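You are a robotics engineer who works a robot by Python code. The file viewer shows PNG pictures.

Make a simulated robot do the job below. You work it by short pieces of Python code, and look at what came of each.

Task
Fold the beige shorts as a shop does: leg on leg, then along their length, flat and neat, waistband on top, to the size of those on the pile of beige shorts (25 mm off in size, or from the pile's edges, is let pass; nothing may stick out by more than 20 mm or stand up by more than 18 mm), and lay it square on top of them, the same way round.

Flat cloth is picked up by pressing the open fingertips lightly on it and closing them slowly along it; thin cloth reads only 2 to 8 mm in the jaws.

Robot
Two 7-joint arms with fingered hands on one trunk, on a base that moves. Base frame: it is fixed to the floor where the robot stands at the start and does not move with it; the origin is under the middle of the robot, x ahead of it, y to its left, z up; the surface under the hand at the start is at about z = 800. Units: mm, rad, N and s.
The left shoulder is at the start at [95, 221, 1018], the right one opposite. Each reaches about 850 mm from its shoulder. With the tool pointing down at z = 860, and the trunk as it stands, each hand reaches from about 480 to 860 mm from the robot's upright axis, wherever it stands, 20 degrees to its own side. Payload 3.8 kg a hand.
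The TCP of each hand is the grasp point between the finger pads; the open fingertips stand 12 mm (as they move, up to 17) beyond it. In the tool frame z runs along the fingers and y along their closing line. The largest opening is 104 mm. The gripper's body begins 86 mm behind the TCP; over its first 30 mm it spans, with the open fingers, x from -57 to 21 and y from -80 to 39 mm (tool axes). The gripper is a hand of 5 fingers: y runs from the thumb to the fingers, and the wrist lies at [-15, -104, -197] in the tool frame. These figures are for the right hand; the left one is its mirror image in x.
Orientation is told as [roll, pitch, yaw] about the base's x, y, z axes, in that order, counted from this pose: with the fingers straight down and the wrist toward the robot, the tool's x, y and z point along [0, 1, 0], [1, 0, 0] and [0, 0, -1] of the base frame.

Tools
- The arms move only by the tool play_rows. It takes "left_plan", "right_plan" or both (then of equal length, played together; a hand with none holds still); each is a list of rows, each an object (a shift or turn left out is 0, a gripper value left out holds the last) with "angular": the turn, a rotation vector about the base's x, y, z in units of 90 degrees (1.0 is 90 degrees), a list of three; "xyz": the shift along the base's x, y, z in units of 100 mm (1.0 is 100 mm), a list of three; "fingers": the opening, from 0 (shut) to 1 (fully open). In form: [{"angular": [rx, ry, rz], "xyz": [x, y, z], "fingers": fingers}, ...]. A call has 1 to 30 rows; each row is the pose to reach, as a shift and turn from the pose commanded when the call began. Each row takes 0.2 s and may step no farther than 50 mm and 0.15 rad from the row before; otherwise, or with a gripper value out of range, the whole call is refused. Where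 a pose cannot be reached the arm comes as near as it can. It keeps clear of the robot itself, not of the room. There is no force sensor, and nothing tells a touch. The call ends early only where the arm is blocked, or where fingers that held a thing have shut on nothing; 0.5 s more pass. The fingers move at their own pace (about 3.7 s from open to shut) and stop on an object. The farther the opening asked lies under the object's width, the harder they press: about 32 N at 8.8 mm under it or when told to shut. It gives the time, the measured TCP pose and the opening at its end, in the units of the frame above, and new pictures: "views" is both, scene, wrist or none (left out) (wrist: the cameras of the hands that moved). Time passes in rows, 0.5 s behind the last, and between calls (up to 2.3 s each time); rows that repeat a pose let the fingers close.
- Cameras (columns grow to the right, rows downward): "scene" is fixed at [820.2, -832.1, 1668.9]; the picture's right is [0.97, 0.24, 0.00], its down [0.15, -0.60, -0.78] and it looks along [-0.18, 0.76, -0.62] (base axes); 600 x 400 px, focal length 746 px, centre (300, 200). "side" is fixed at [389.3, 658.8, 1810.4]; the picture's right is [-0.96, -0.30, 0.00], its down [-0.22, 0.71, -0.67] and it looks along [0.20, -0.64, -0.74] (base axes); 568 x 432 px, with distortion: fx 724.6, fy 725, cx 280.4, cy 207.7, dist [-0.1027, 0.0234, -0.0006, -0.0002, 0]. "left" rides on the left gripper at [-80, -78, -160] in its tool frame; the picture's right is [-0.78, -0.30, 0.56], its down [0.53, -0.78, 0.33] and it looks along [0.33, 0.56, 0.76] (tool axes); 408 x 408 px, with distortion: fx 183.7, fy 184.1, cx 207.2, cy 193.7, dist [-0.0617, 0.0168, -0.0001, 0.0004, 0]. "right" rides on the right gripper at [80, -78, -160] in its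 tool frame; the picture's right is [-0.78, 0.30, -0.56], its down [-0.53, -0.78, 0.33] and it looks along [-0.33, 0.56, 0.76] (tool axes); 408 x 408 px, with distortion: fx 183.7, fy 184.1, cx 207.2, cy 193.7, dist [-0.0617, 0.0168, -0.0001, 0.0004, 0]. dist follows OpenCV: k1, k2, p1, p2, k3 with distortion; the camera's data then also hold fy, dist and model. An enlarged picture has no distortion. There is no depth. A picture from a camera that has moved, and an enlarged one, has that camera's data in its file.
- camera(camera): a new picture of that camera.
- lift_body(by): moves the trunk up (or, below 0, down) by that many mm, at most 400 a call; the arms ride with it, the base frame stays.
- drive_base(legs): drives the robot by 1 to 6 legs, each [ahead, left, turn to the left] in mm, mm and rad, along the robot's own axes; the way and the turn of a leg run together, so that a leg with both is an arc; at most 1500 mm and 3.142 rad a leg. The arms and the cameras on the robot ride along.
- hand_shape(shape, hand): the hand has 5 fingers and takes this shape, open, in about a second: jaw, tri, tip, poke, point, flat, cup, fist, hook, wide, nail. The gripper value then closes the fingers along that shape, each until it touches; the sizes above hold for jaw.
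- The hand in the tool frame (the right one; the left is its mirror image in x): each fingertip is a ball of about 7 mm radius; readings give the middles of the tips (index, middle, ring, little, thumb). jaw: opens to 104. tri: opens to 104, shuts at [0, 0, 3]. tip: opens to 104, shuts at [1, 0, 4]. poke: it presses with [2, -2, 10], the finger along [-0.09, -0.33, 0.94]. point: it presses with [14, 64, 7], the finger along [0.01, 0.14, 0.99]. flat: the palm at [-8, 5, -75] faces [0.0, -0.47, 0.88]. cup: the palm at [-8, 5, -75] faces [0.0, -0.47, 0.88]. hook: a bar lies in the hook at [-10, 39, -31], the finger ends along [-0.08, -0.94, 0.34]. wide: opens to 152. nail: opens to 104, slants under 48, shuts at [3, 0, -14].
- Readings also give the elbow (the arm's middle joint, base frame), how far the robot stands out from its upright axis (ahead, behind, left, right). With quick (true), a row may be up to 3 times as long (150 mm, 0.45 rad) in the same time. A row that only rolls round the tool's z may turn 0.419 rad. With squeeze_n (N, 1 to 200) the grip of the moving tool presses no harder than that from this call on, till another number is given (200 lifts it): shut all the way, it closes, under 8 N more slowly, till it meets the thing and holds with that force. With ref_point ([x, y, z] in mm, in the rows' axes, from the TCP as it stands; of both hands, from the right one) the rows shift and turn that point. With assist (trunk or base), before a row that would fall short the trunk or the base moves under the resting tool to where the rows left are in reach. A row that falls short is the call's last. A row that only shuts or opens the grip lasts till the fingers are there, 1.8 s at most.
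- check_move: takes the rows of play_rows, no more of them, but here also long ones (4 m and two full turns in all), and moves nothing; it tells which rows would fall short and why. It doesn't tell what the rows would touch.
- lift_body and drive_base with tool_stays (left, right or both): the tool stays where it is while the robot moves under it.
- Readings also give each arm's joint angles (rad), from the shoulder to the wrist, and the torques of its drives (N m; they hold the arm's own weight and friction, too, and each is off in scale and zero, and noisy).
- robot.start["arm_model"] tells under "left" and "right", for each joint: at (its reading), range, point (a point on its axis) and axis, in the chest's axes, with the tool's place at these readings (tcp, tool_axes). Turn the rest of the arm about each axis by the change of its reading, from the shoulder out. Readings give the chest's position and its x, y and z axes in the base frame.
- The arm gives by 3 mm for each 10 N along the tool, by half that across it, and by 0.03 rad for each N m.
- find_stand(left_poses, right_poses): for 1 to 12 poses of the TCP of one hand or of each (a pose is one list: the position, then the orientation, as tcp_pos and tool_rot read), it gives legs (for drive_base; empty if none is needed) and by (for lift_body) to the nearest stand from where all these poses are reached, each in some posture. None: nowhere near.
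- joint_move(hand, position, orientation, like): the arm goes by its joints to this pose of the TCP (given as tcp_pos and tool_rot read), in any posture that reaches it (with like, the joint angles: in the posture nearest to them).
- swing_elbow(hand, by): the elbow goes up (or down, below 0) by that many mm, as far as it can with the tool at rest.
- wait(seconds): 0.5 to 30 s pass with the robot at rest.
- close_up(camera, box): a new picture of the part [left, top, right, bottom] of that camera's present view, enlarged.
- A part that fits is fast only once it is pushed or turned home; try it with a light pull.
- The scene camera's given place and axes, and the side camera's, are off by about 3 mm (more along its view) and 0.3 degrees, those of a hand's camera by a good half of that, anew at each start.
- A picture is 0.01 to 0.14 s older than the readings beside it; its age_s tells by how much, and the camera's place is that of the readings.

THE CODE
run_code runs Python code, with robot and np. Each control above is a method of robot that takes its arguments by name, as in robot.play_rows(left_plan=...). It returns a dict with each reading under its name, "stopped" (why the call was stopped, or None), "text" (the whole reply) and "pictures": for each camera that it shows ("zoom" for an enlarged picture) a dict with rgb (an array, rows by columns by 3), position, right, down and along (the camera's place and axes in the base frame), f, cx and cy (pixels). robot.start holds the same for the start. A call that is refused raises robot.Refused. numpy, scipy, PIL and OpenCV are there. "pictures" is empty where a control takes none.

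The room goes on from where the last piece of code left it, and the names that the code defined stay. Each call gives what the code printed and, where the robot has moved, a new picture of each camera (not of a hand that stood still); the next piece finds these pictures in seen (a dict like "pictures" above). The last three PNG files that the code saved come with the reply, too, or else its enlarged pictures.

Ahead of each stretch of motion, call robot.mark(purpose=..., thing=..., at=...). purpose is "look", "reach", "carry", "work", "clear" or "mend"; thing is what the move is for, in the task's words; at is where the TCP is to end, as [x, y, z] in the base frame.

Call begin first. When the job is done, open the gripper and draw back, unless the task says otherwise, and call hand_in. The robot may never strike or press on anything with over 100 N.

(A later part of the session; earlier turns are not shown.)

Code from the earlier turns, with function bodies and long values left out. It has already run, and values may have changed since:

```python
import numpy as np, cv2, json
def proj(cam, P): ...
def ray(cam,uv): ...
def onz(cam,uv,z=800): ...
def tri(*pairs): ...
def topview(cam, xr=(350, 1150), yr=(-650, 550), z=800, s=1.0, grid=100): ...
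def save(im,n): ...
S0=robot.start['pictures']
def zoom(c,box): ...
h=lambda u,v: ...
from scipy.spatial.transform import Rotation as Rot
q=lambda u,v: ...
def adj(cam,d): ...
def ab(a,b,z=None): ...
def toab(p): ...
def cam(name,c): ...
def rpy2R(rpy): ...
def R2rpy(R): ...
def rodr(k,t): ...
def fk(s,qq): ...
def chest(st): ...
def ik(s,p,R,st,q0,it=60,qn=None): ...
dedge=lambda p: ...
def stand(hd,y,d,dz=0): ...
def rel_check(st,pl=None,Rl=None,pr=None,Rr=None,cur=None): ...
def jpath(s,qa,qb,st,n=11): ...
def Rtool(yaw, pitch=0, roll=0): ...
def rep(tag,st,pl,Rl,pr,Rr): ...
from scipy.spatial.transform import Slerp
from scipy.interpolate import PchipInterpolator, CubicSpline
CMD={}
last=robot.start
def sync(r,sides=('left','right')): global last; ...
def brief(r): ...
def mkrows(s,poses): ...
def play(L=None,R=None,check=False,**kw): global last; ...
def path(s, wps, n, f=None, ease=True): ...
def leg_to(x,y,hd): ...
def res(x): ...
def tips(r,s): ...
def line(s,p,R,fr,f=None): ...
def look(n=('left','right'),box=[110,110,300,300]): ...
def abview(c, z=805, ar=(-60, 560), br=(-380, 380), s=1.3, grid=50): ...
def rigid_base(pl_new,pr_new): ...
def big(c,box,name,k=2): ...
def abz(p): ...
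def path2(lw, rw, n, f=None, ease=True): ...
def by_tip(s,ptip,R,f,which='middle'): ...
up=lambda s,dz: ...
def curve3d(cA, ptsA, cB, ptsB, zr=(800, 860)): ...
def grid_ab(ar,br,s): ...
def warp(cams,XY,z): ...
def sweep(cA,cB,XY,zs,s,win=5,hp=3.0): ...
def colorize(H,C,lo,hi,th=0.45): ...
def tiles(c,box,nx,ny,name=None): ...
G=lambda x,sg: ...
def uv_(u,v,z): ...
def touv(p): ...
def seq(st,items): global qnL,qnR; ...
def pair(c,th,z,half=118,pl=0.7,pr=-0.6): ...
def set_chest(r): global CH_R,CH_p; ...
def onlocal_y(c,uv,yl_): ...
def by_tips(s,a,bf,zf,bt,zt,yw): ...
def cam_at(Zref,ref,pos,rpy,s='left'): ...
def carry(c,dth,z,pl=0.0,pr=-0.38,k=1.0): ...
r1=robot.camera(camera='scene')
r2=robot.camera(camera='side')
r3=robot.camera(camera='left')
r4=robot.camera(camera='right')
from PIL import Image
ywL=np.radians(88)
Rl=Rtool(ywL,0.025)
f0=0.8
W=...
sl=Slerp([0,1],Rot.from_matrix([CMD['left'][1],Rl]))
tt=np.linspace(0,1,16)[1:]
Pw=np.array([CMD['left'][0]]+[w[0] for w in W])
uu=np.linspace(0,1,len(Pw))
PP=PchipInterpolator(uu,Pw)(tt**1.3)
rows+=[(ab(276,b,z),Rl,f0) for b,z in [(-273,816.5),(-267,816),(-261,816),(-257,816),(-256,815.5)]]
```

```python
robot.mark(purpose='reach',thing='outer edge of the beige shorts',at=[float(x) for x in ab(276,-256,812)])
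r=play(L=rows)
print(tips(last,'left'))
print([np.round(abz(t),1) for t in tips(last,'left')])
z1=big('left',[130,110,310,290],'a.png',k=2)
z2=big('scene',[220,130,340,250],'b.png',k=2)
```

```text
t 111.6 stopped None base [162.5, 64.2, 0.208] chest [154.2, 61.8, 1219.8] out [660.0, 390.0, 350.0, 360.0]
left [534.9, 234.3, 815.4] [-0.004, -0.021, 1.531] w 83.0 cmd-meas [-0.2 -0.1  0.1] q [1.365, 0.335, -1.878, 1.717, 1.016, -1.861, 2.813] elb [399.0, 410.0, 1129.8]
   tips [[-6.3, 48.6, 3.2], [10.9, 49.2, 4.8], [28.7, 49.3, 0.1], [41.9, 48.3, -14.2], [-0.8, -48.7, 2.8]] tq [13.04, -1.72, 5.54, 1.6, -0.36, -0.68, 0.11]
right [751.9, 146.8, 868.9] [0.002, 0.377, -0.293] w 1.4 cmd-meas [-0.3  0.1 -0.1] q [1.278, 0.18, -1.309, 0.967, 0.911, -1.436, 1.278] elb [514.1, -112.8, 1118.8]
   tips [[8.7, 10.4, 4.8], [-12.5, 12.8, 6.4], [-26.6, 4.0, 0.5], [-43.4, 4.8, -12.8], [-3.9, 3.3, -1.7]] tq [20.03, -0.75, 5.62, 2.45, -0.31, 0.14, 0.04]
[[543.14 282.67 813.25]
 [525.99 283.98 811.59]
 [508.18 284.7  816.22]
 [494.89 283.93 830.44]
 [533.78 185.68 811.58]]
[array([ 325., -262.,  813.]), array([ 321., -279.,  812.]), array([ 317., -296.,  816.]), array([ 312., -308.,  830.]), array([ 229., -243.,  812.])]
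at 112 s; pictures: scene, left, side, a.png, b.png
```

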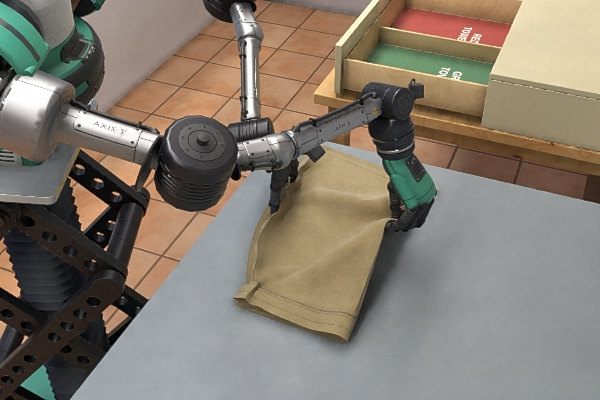

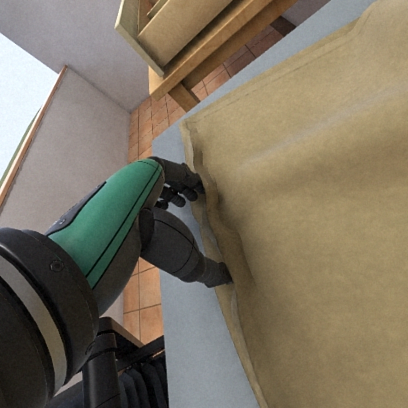

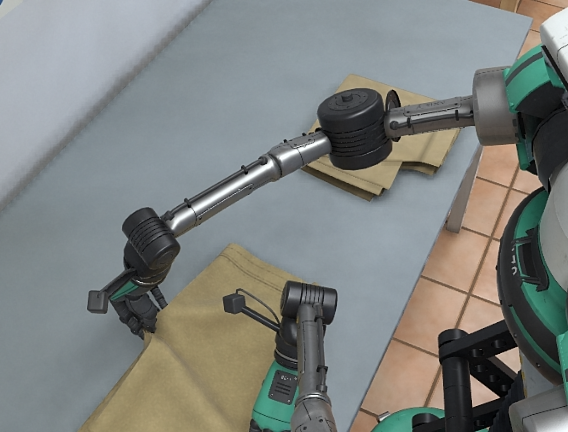

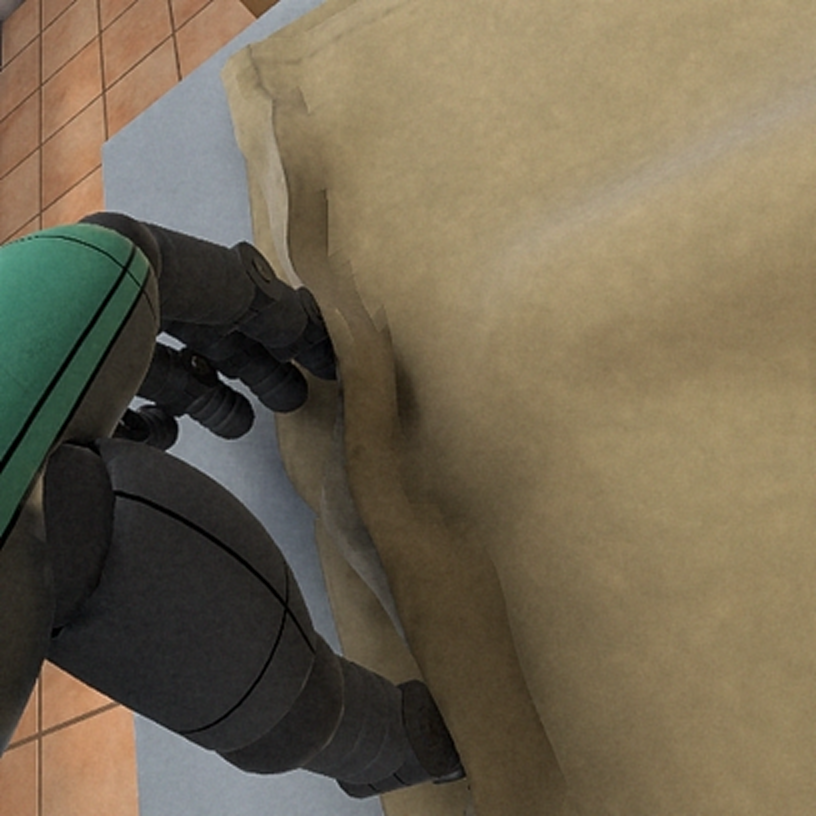

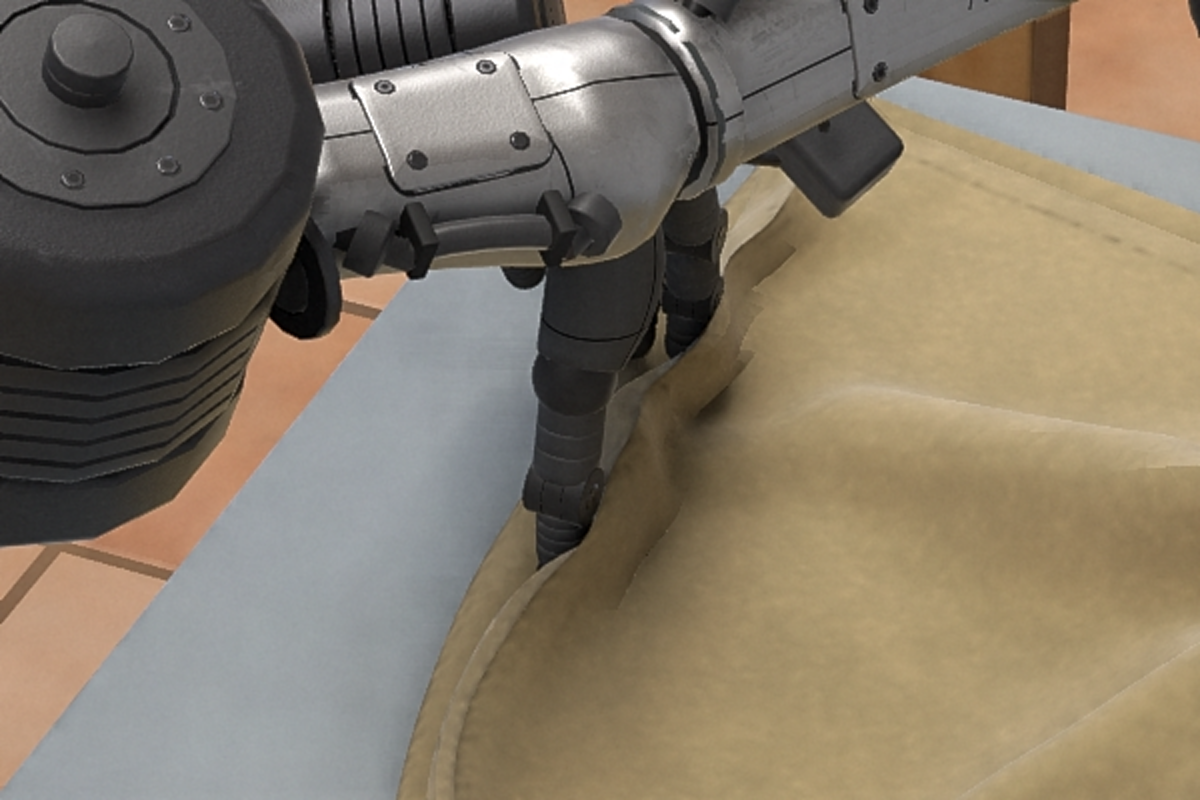

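```python
pp=ab(276,-256,811.6)
rows=[(ab(276,-256,813),Rl,0.8),(pp,Rl,0.8),(pp,Rl,0.8)]+[(pp,Rl,f) for f in np.arange(0.765,0.41,-0.035)]
r=play(L=rows,squeeze_n=6)
print([np.round(abz(t),1) for t in tips(last,'left')])
z1=big('left',[130,110,310,290],'a.png',k=2)
z2=big('scene',[220,130,340,250],'b.png',k=2)
```

```text
t 115.1 stopped None base [162.5, 64.2, 0.208] chest [154.2, 61.8, 1220.3] out [660.0, 390.0, 350.0, 360.0]
left [535.2, 234.5, 812.3] [-0.004, -0.021, 1.531] w 37.3 cmd-meas [-0.5 -0.3 -0.7] q [1.374, 0.328, -1.897, 1.709, 1.025, -1.843, 2.819] elb [400.0, 409.0, 1132.2]
   tips [[-6.1, 24.7, 3.7], [11.3, 26.3, 3.3], [26.5, 21.2, 1.4], [41.5, 24.4, -12.7], [-0.1, -23.1, 2.7]] tq [12.55, -1.58, 5.09, 1.33, -0.16, -0.59, 0.04]
right [751.9, 147.0, 868.9] [0.002, 0.379, -0.293] w 1.4 cmd-meas [-0.3 -0.1 -0.1] q [1.278, 0.178, -1.309, 0.965, 0.911, -1.435, 1.276] elb [512.8, -112.1, 1120.1]
   tips [[7.5, 11.4, 4.9], [-12.5, 12.8, 6.4], [-26.6, 4.0, 0.5], [-43.4, 4.8, -12.8], [-3.9, 3.3, -1.7]] tq [19.9, -0.66, 5.51, 2.37, -0.3, 0.08, 0.03]
[array([ 302., -256.,  809.]), array([ 299., -273.,  810.]), array([ 290., -287.,  811.]), array([ 289., -302.,  825.]), array([ 254., -250.,  809.])]
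at 115 s; pictures: scene, left, side, a.png, b.png
```

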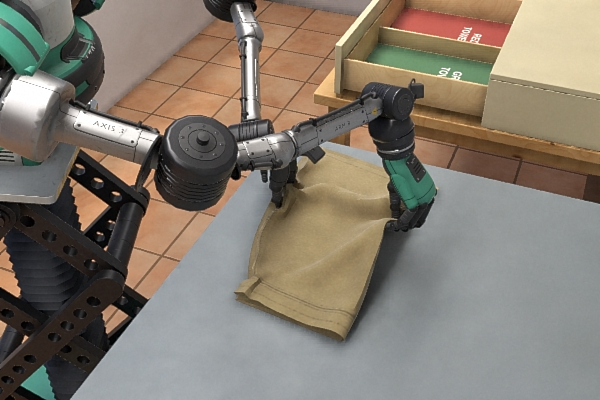

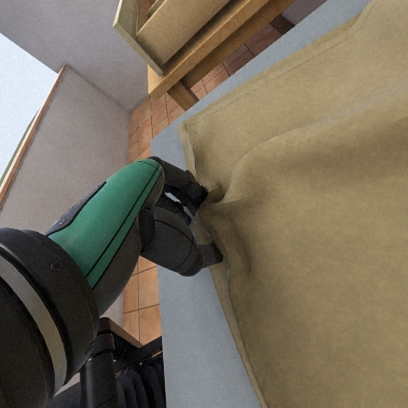

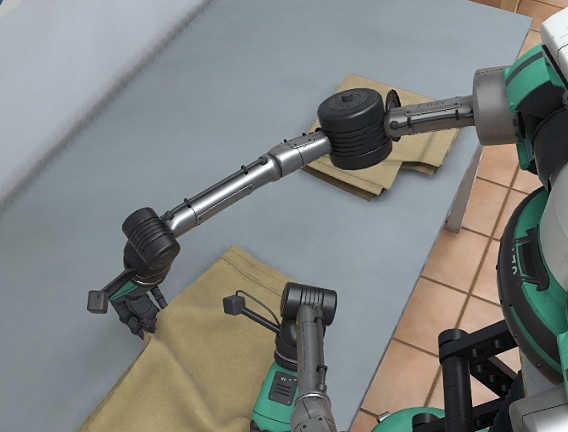

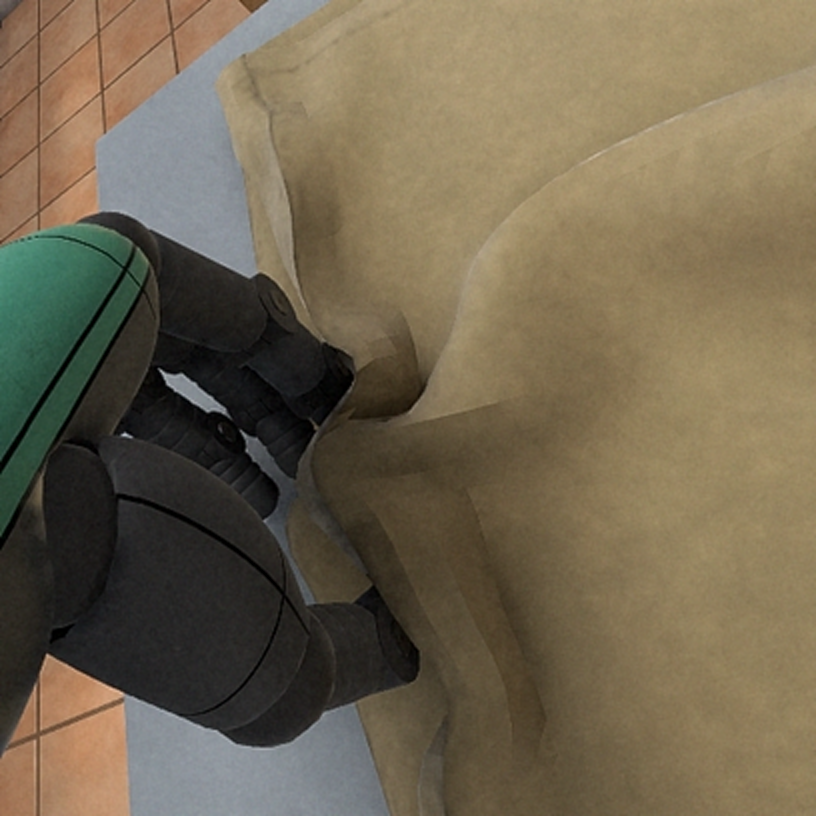

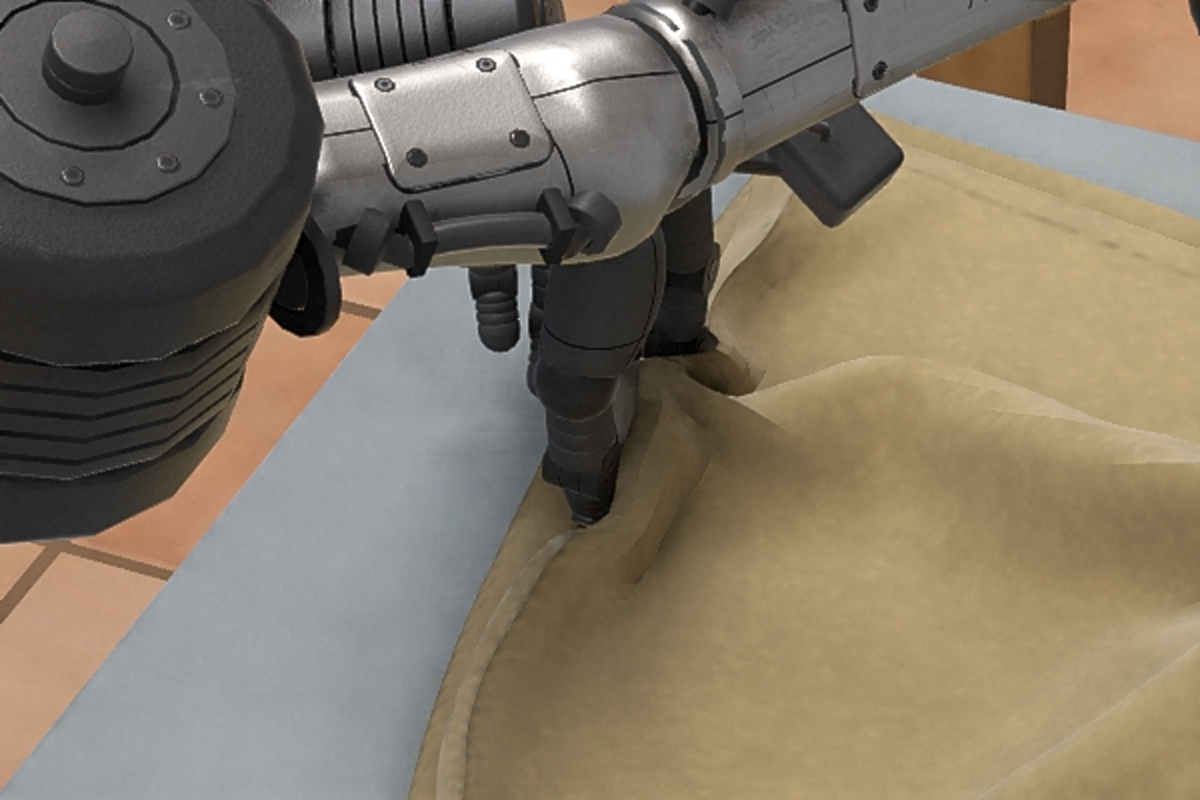

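```python
rows=[(pp,Rl,f) for f in np.arange(0.32,0.1,-0.04)]+[(pp,Rl,0.0)]*5
r=play(L=rows,squeeze_n=7)
print([np.round(abz(t),1) for t in tips(last,'left')])
z1=big('left',[150,140,290,280],'a.png',k=2)
z2=big('scene',[220,130,340,250],'b.png',k=2)
```

```text
t 118.2 stopped None base [162.5, 64.2, 0.208] chest [154.2, 61.7, 1220.3] out [660.0, 390.0, 350.0, 360.0]
left [534.6, 234.1, 812.1] [-0.005, -0.021, 1.531] w 13.8 cmd-meas [ 0.1  0.1 -0.5] q [1.372, 0.328, -1.897, 1.71, 1.023, -1.845, 2.82] elb [400.0, 409.0, 1132.2]
   tips [[-6.3, 10.6, 3.4], [11.9, 11.6, 2.8], [26.7, 7.6, 0.0], [43.0, 10.5, -12.4], [-0.7, -7.8, 1.2]] tq [12.46, -1.29, 5.03, 1.41, -0.08, -0.71, 0.02]
right [752.0, 146.8, 868.9] [0.002, 0.379, -0.293] w 1.4 cmd-meas [-0.4  0.1 -0.1] q [1.278, 0.178, -1.309, 0.965, 0.911, -1.435, 1.276] elb [512.9, -113.0, 1119.9]
   tips [[7.5, 11.4, 4.9], [-12.5, 12.8, 6.4], [-26.6, 4.0, 0.5], [-43.4, 4.8, -12.8], [-3.9, 3.3, -1.7]] tq [19.78, -0.79, 5.51, 2.4, -0.29, 0.08, 0.02]
[array([ 288., -253.,  809.]), array([ 284., -270.,  809.]), array([ 277., -284.,  812.]), array([ 275., -300.,  825.]), array([ 269., -253.,  811.])]
at 118 s; pictures: scene, left, side, a.png, b.png
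```

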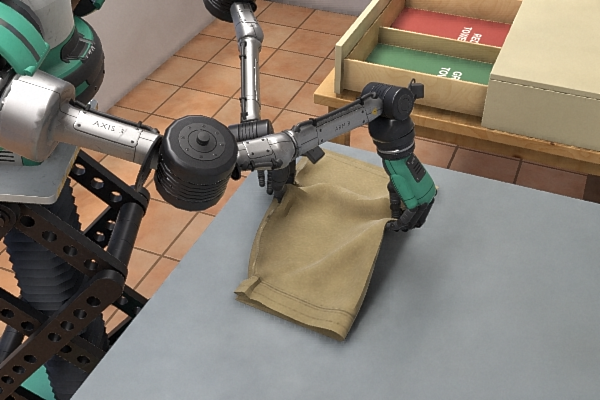

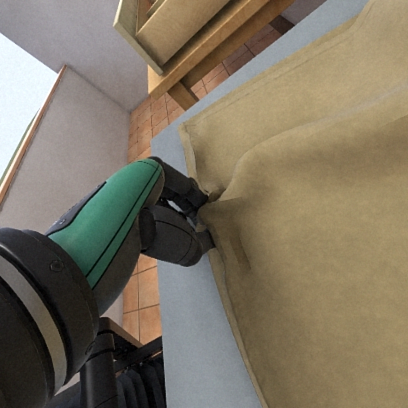

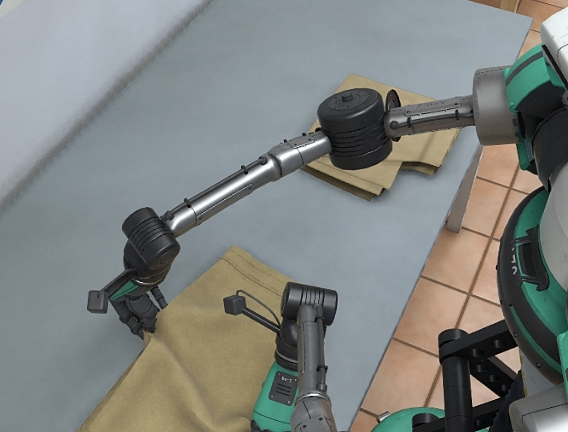

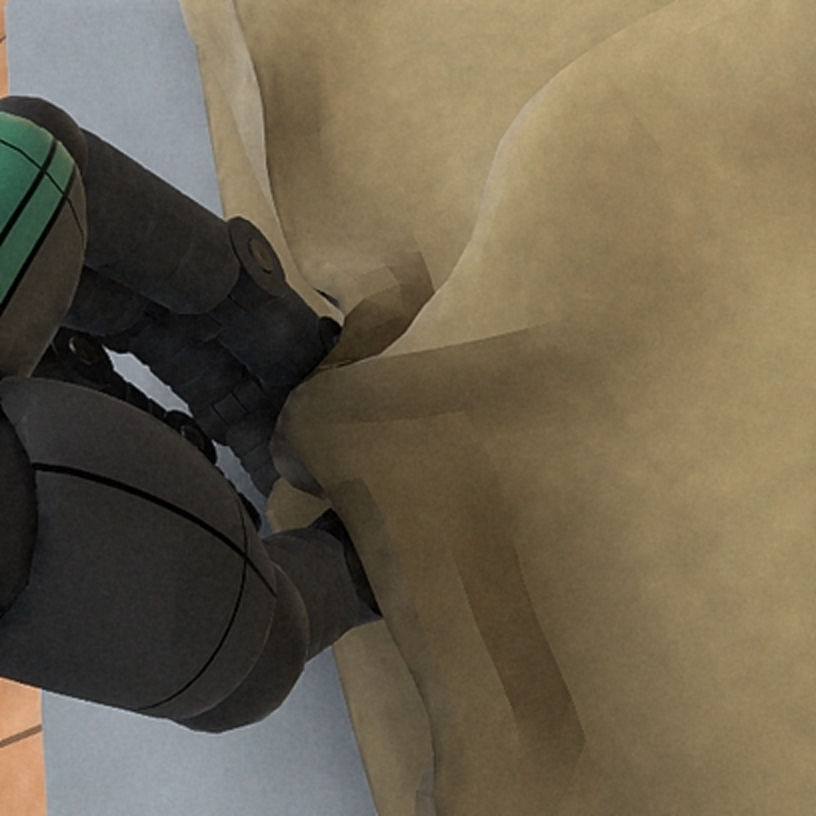

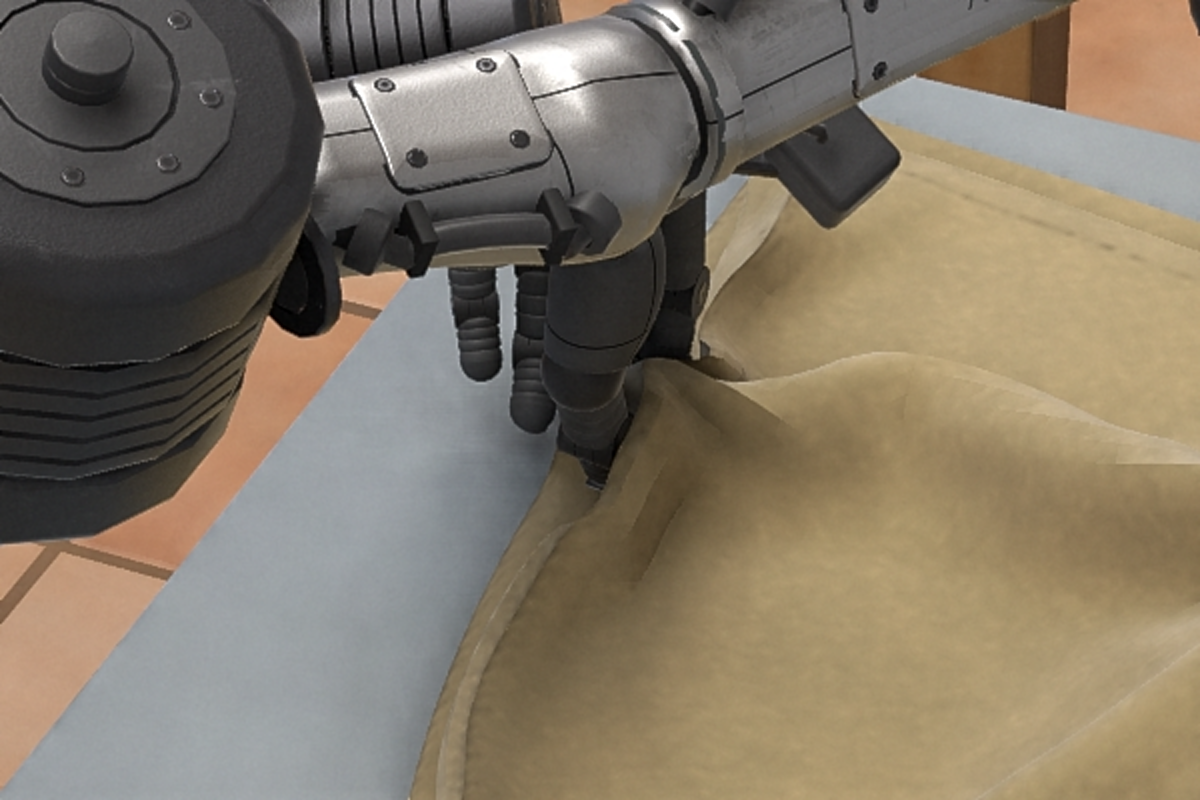

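```python
robot.mark(purpose='work',thing='beige shorts: lift at the cross fold',at=[float(x) for x in ab(276,-256,850)])
rows=[(pp,Rl,0.0)]*4+[(ab(276,-256,z),Rtool(ywL,0.025+(z-811)*0.001),0.0) for z in (813.5,817,823,831,840,848,852)]
r=play(L=rows,squeeze_n=25)
z1=big('left',[130,110,310,290],'a.png',k=2)
z2=big('scene',[220,130,340,250],'b.png',k=2)
```

```text
t 120.9 stopped None base [162.5, 64.2, 0.208] chest [154.4, 61.6, 1220.3] out [660.0, 390.0, 350.0, 360.0]
left [534.5, 234.9, 852.0] [0.002, -0.066, 1.536] w 3.7 cmd-meas [ 0.2 -0.7  0. ] q [1.421, 0.33, -1.852, 1.763, 1.07, -1.953, 2.822] elb [404.1, 410.1, 1146.0]
   tips [[-3.1, 10.5, 4.3], [12.3, 8.7, 2.9], [26.4, 2.6, 1.2], [41.7, 4.8, -12.9], [-0.6, -5.2, 1.5]] tq [12.91, -1.28, 5.83, 1.46, -0.11, -0.87, 0.01]
right [752.1, 146.8, 868.9] [0.002, 0.379, -0.293] w 1.4 cmd-meas [-0.5  0.1 -0.1] q [1.278, 0.178, -1.309, 0.965, 0.911, -1.435, 1.276] elb [512.9, -112.0, 1120.0]
   tips [[7.5, 11.4, 4.9], [-12.5, 12.8, 6.4], [-26.6, 4.0, 0.5], [-43.4, 4.8, -12.8], [-3.9, 3.3, -1.7]] tq [19.74, -0.71, 5.48, 2.45, -0.3, 0.07, 0.02]
at 121 s; pictures: scene, left, side, a.png, b.png
```

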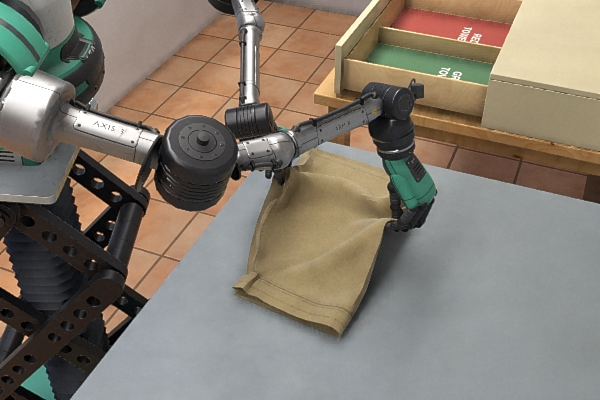

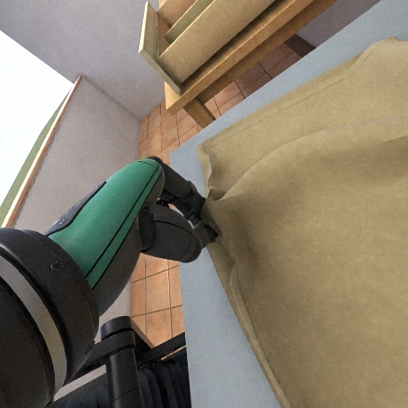

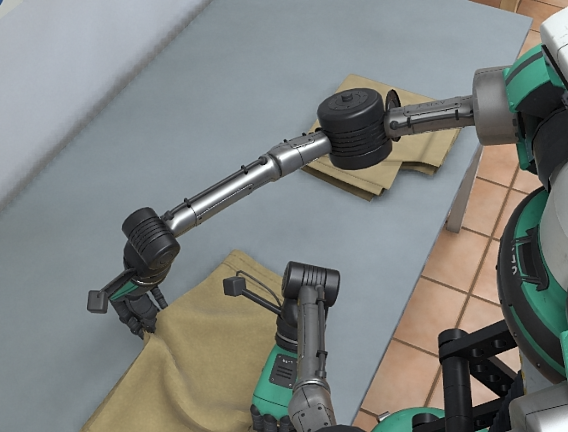

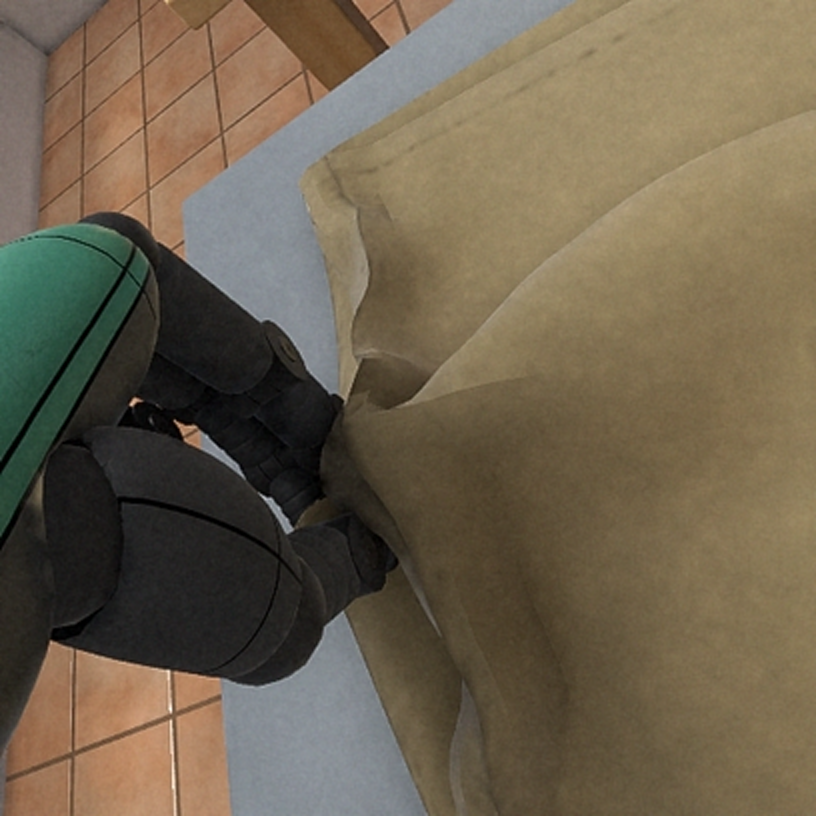

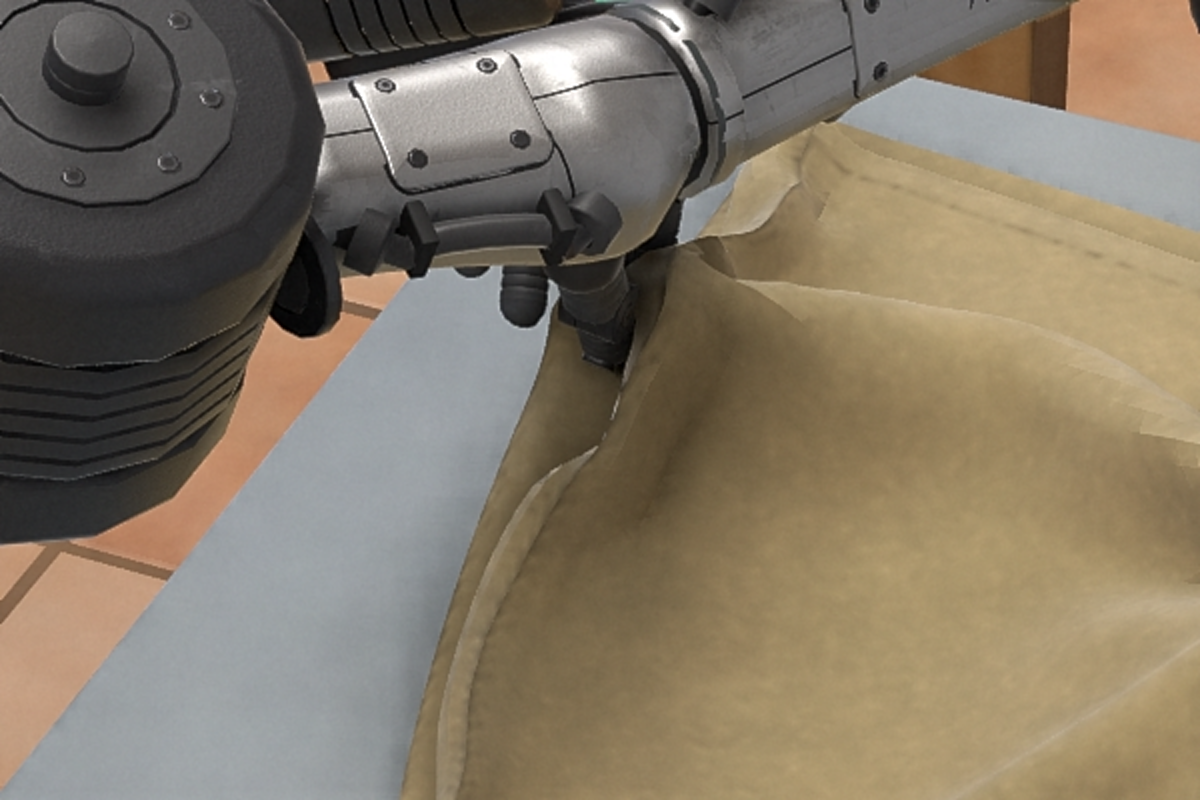

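```python
cs=cam('scene',robot.camera(camera='scene')['pictures']['scene'])
cL=robot.camera(camera='left')['pictures']['left']; cR=robot.camera(camera='right')['pictures']['right']
Zs=cam('scene',zoom('scene',[200,120,470,360]))
print(S0.keys(), Zs['rgb'].shape)
im1=abview(Zs,z=803,s=1.3); 
im0=abview(cam('scene',S0['scene']),z=803,s=1.3)
save(np.hstack([im0,im1]),'a.png')
save(np.hstack([abview(cL,z=803,s=1.3),abview(cR,z=803,s=1.3)]),'b.png')
save(cv2.resize(topview(cam('side',S0['side']),(300,800),(-750,-200),830,1.6,50),None,fx=1,fy=1),'c.png')
```

```text
dict_keys(['scene', 'right', 'left', 'side']) (400, 600, 3)
at 121 s; pictures: a.png, b.png, c.png
```

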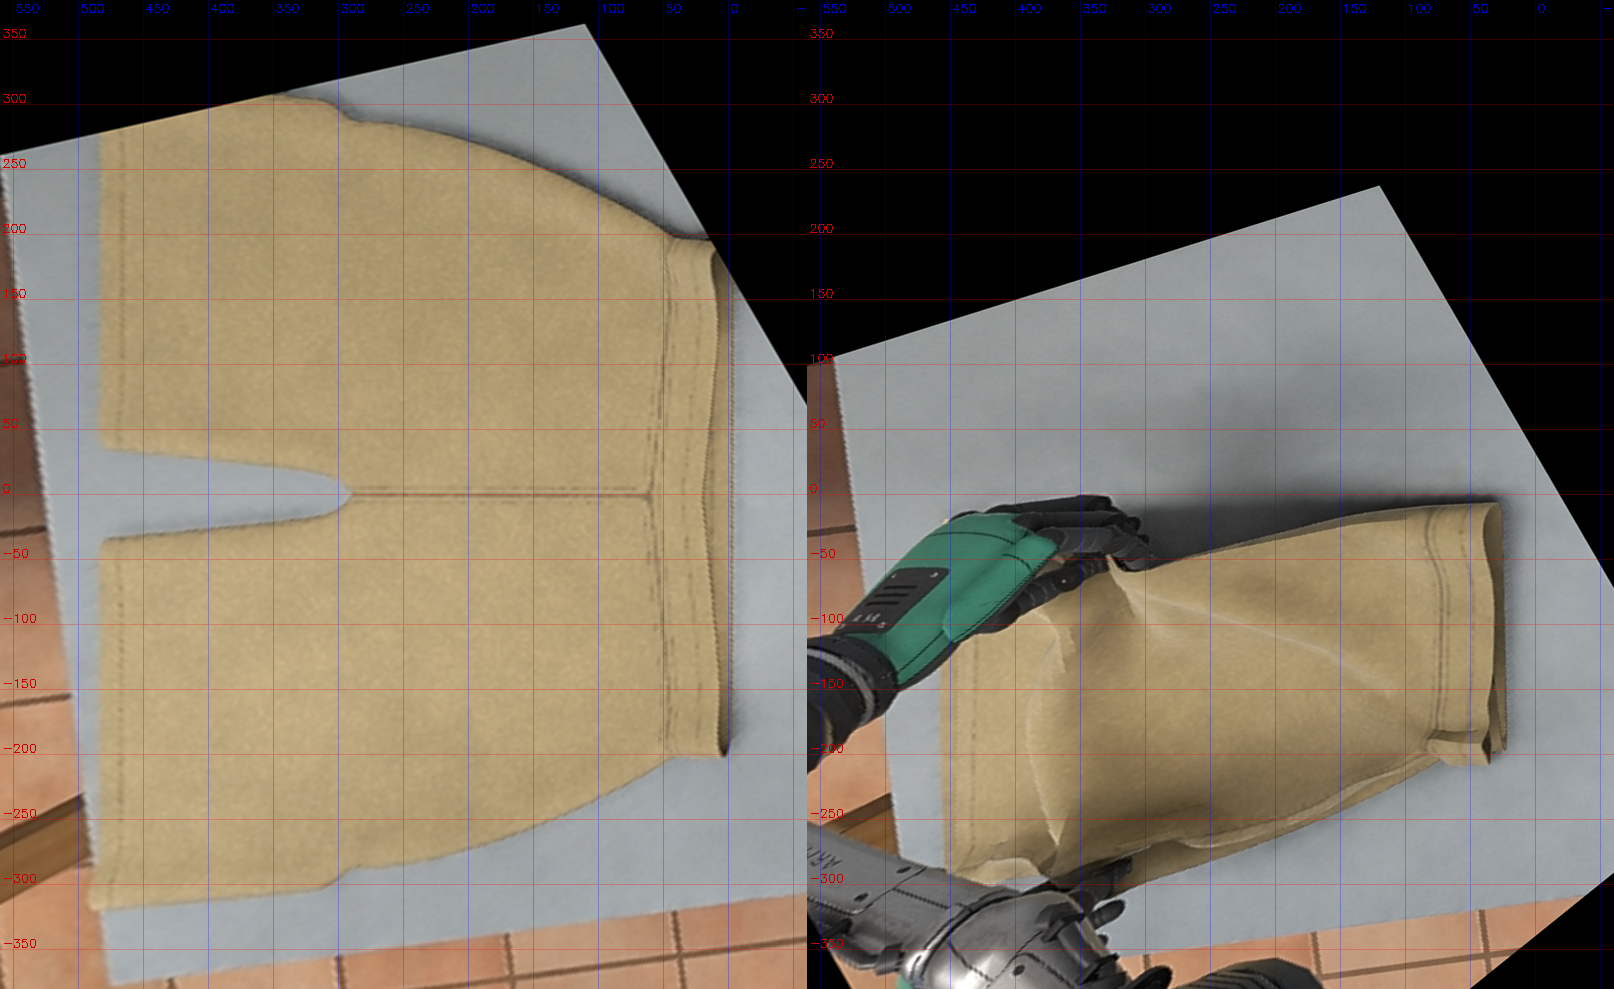

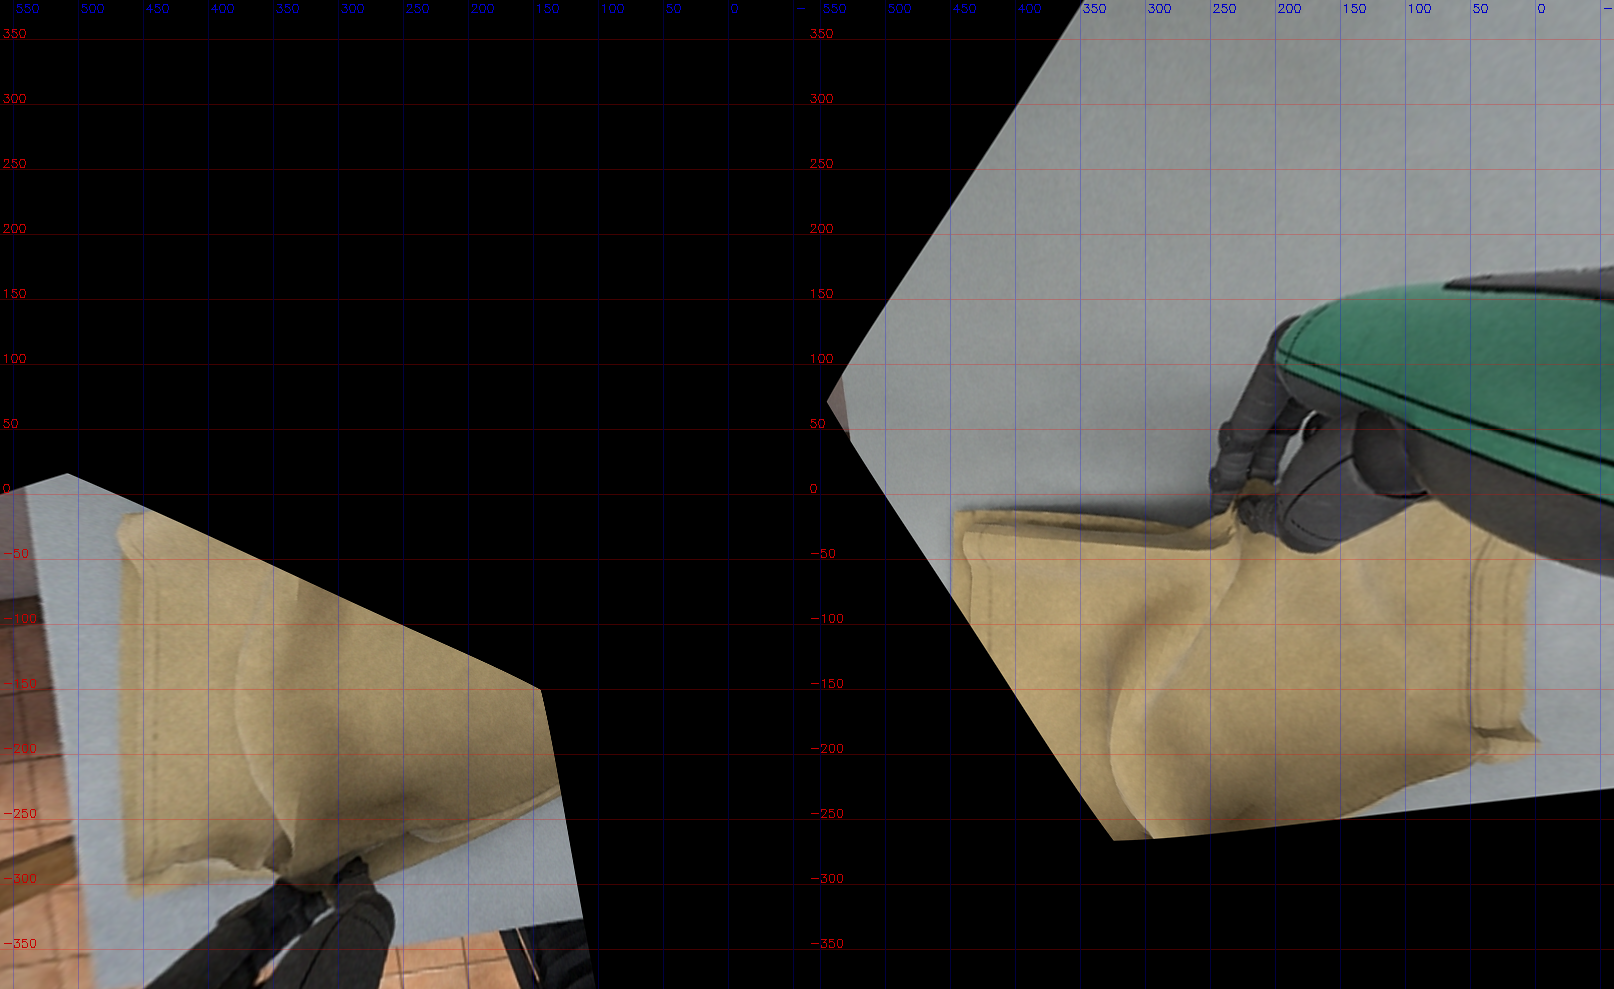

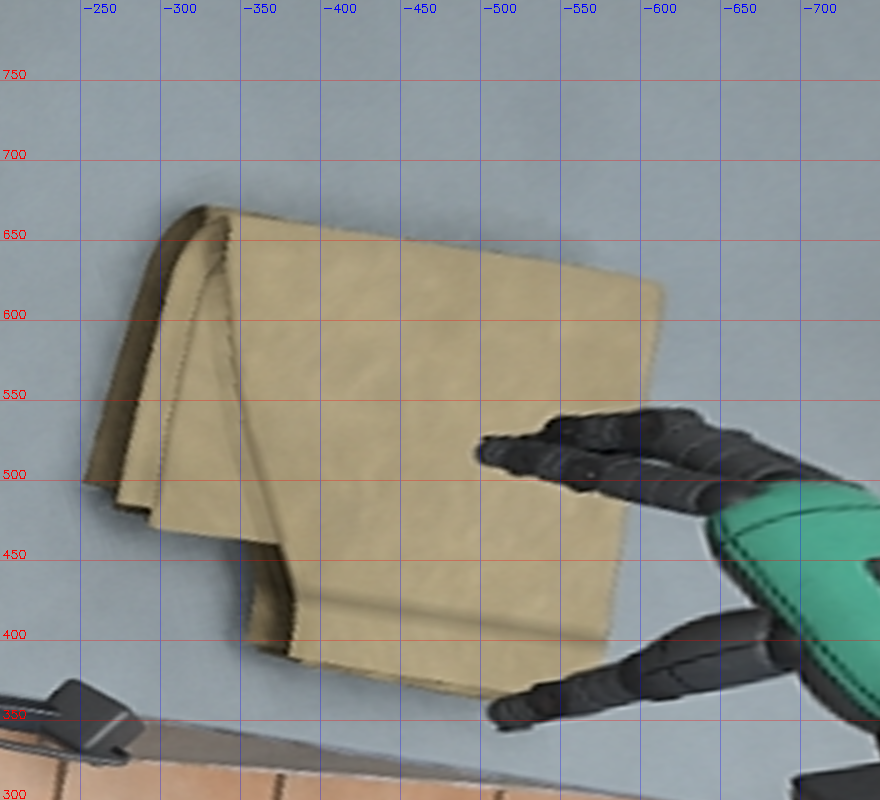

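```python
z1=big('right',[150,170,270,290],'a.png',k=2)
z2=big('scene',[350,180,450,250],'b.png',k=2)
z3=big('side',[105,285,200,365],'c.png',k=2)
print([np.round(abz(t),1) for t in tips(last,'right')])
```

```text
[array([263., -14., 860.]), array([243., -13., 858.]), array([229., -19., 867.]), array([212., -13., 879.]), array([251., -19., 869.])]
at 121 s; pictures: a.png, b.png, c.png
```

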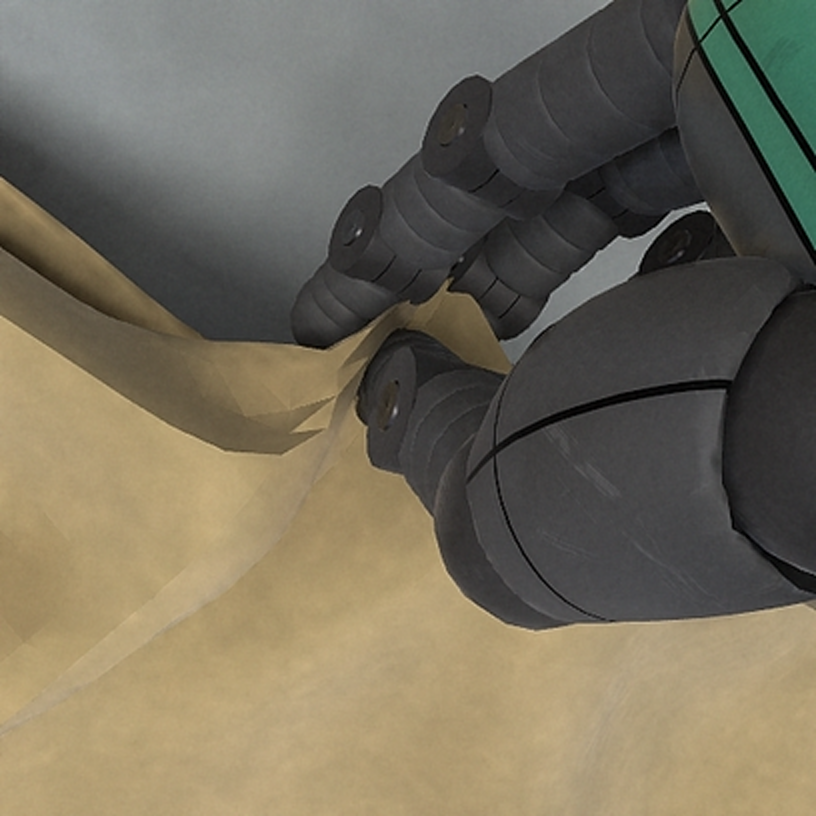

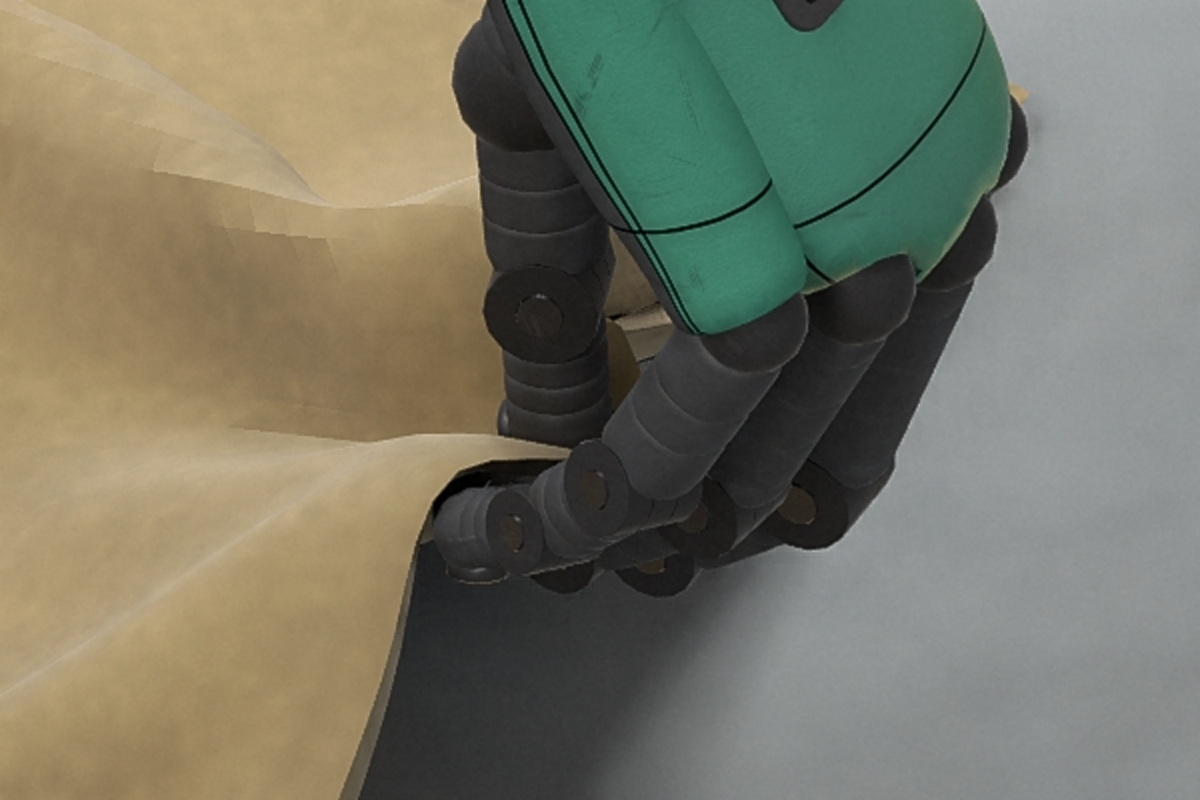

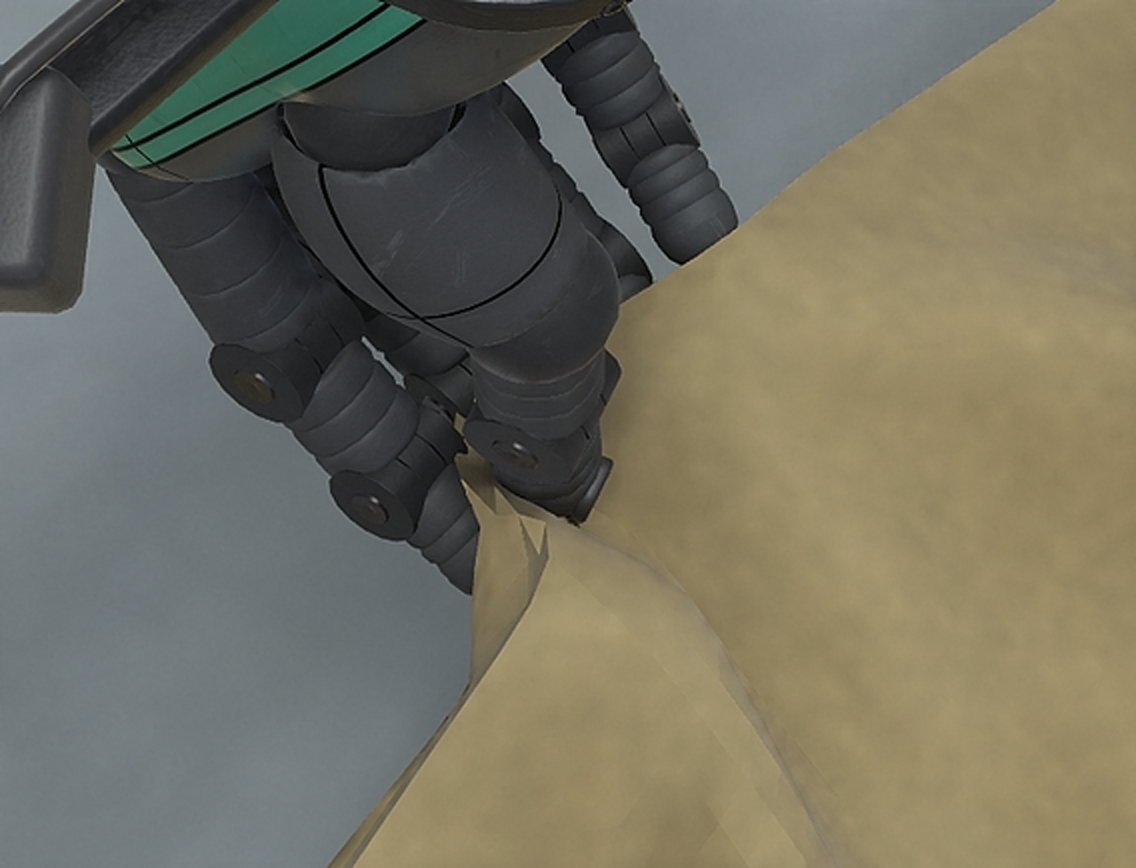

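```python
Z1=cam('scene',big('scene',[300,290,375,340],'a.png',k=2))
Z2=cam('side',big('side',[200,230,290,300],'b.png',k=2))
Z3=big('right',[20,110,220,310],'c.png',k=2)
```

```text
at 121 s; pictures: a.png, b.png, c.png
```

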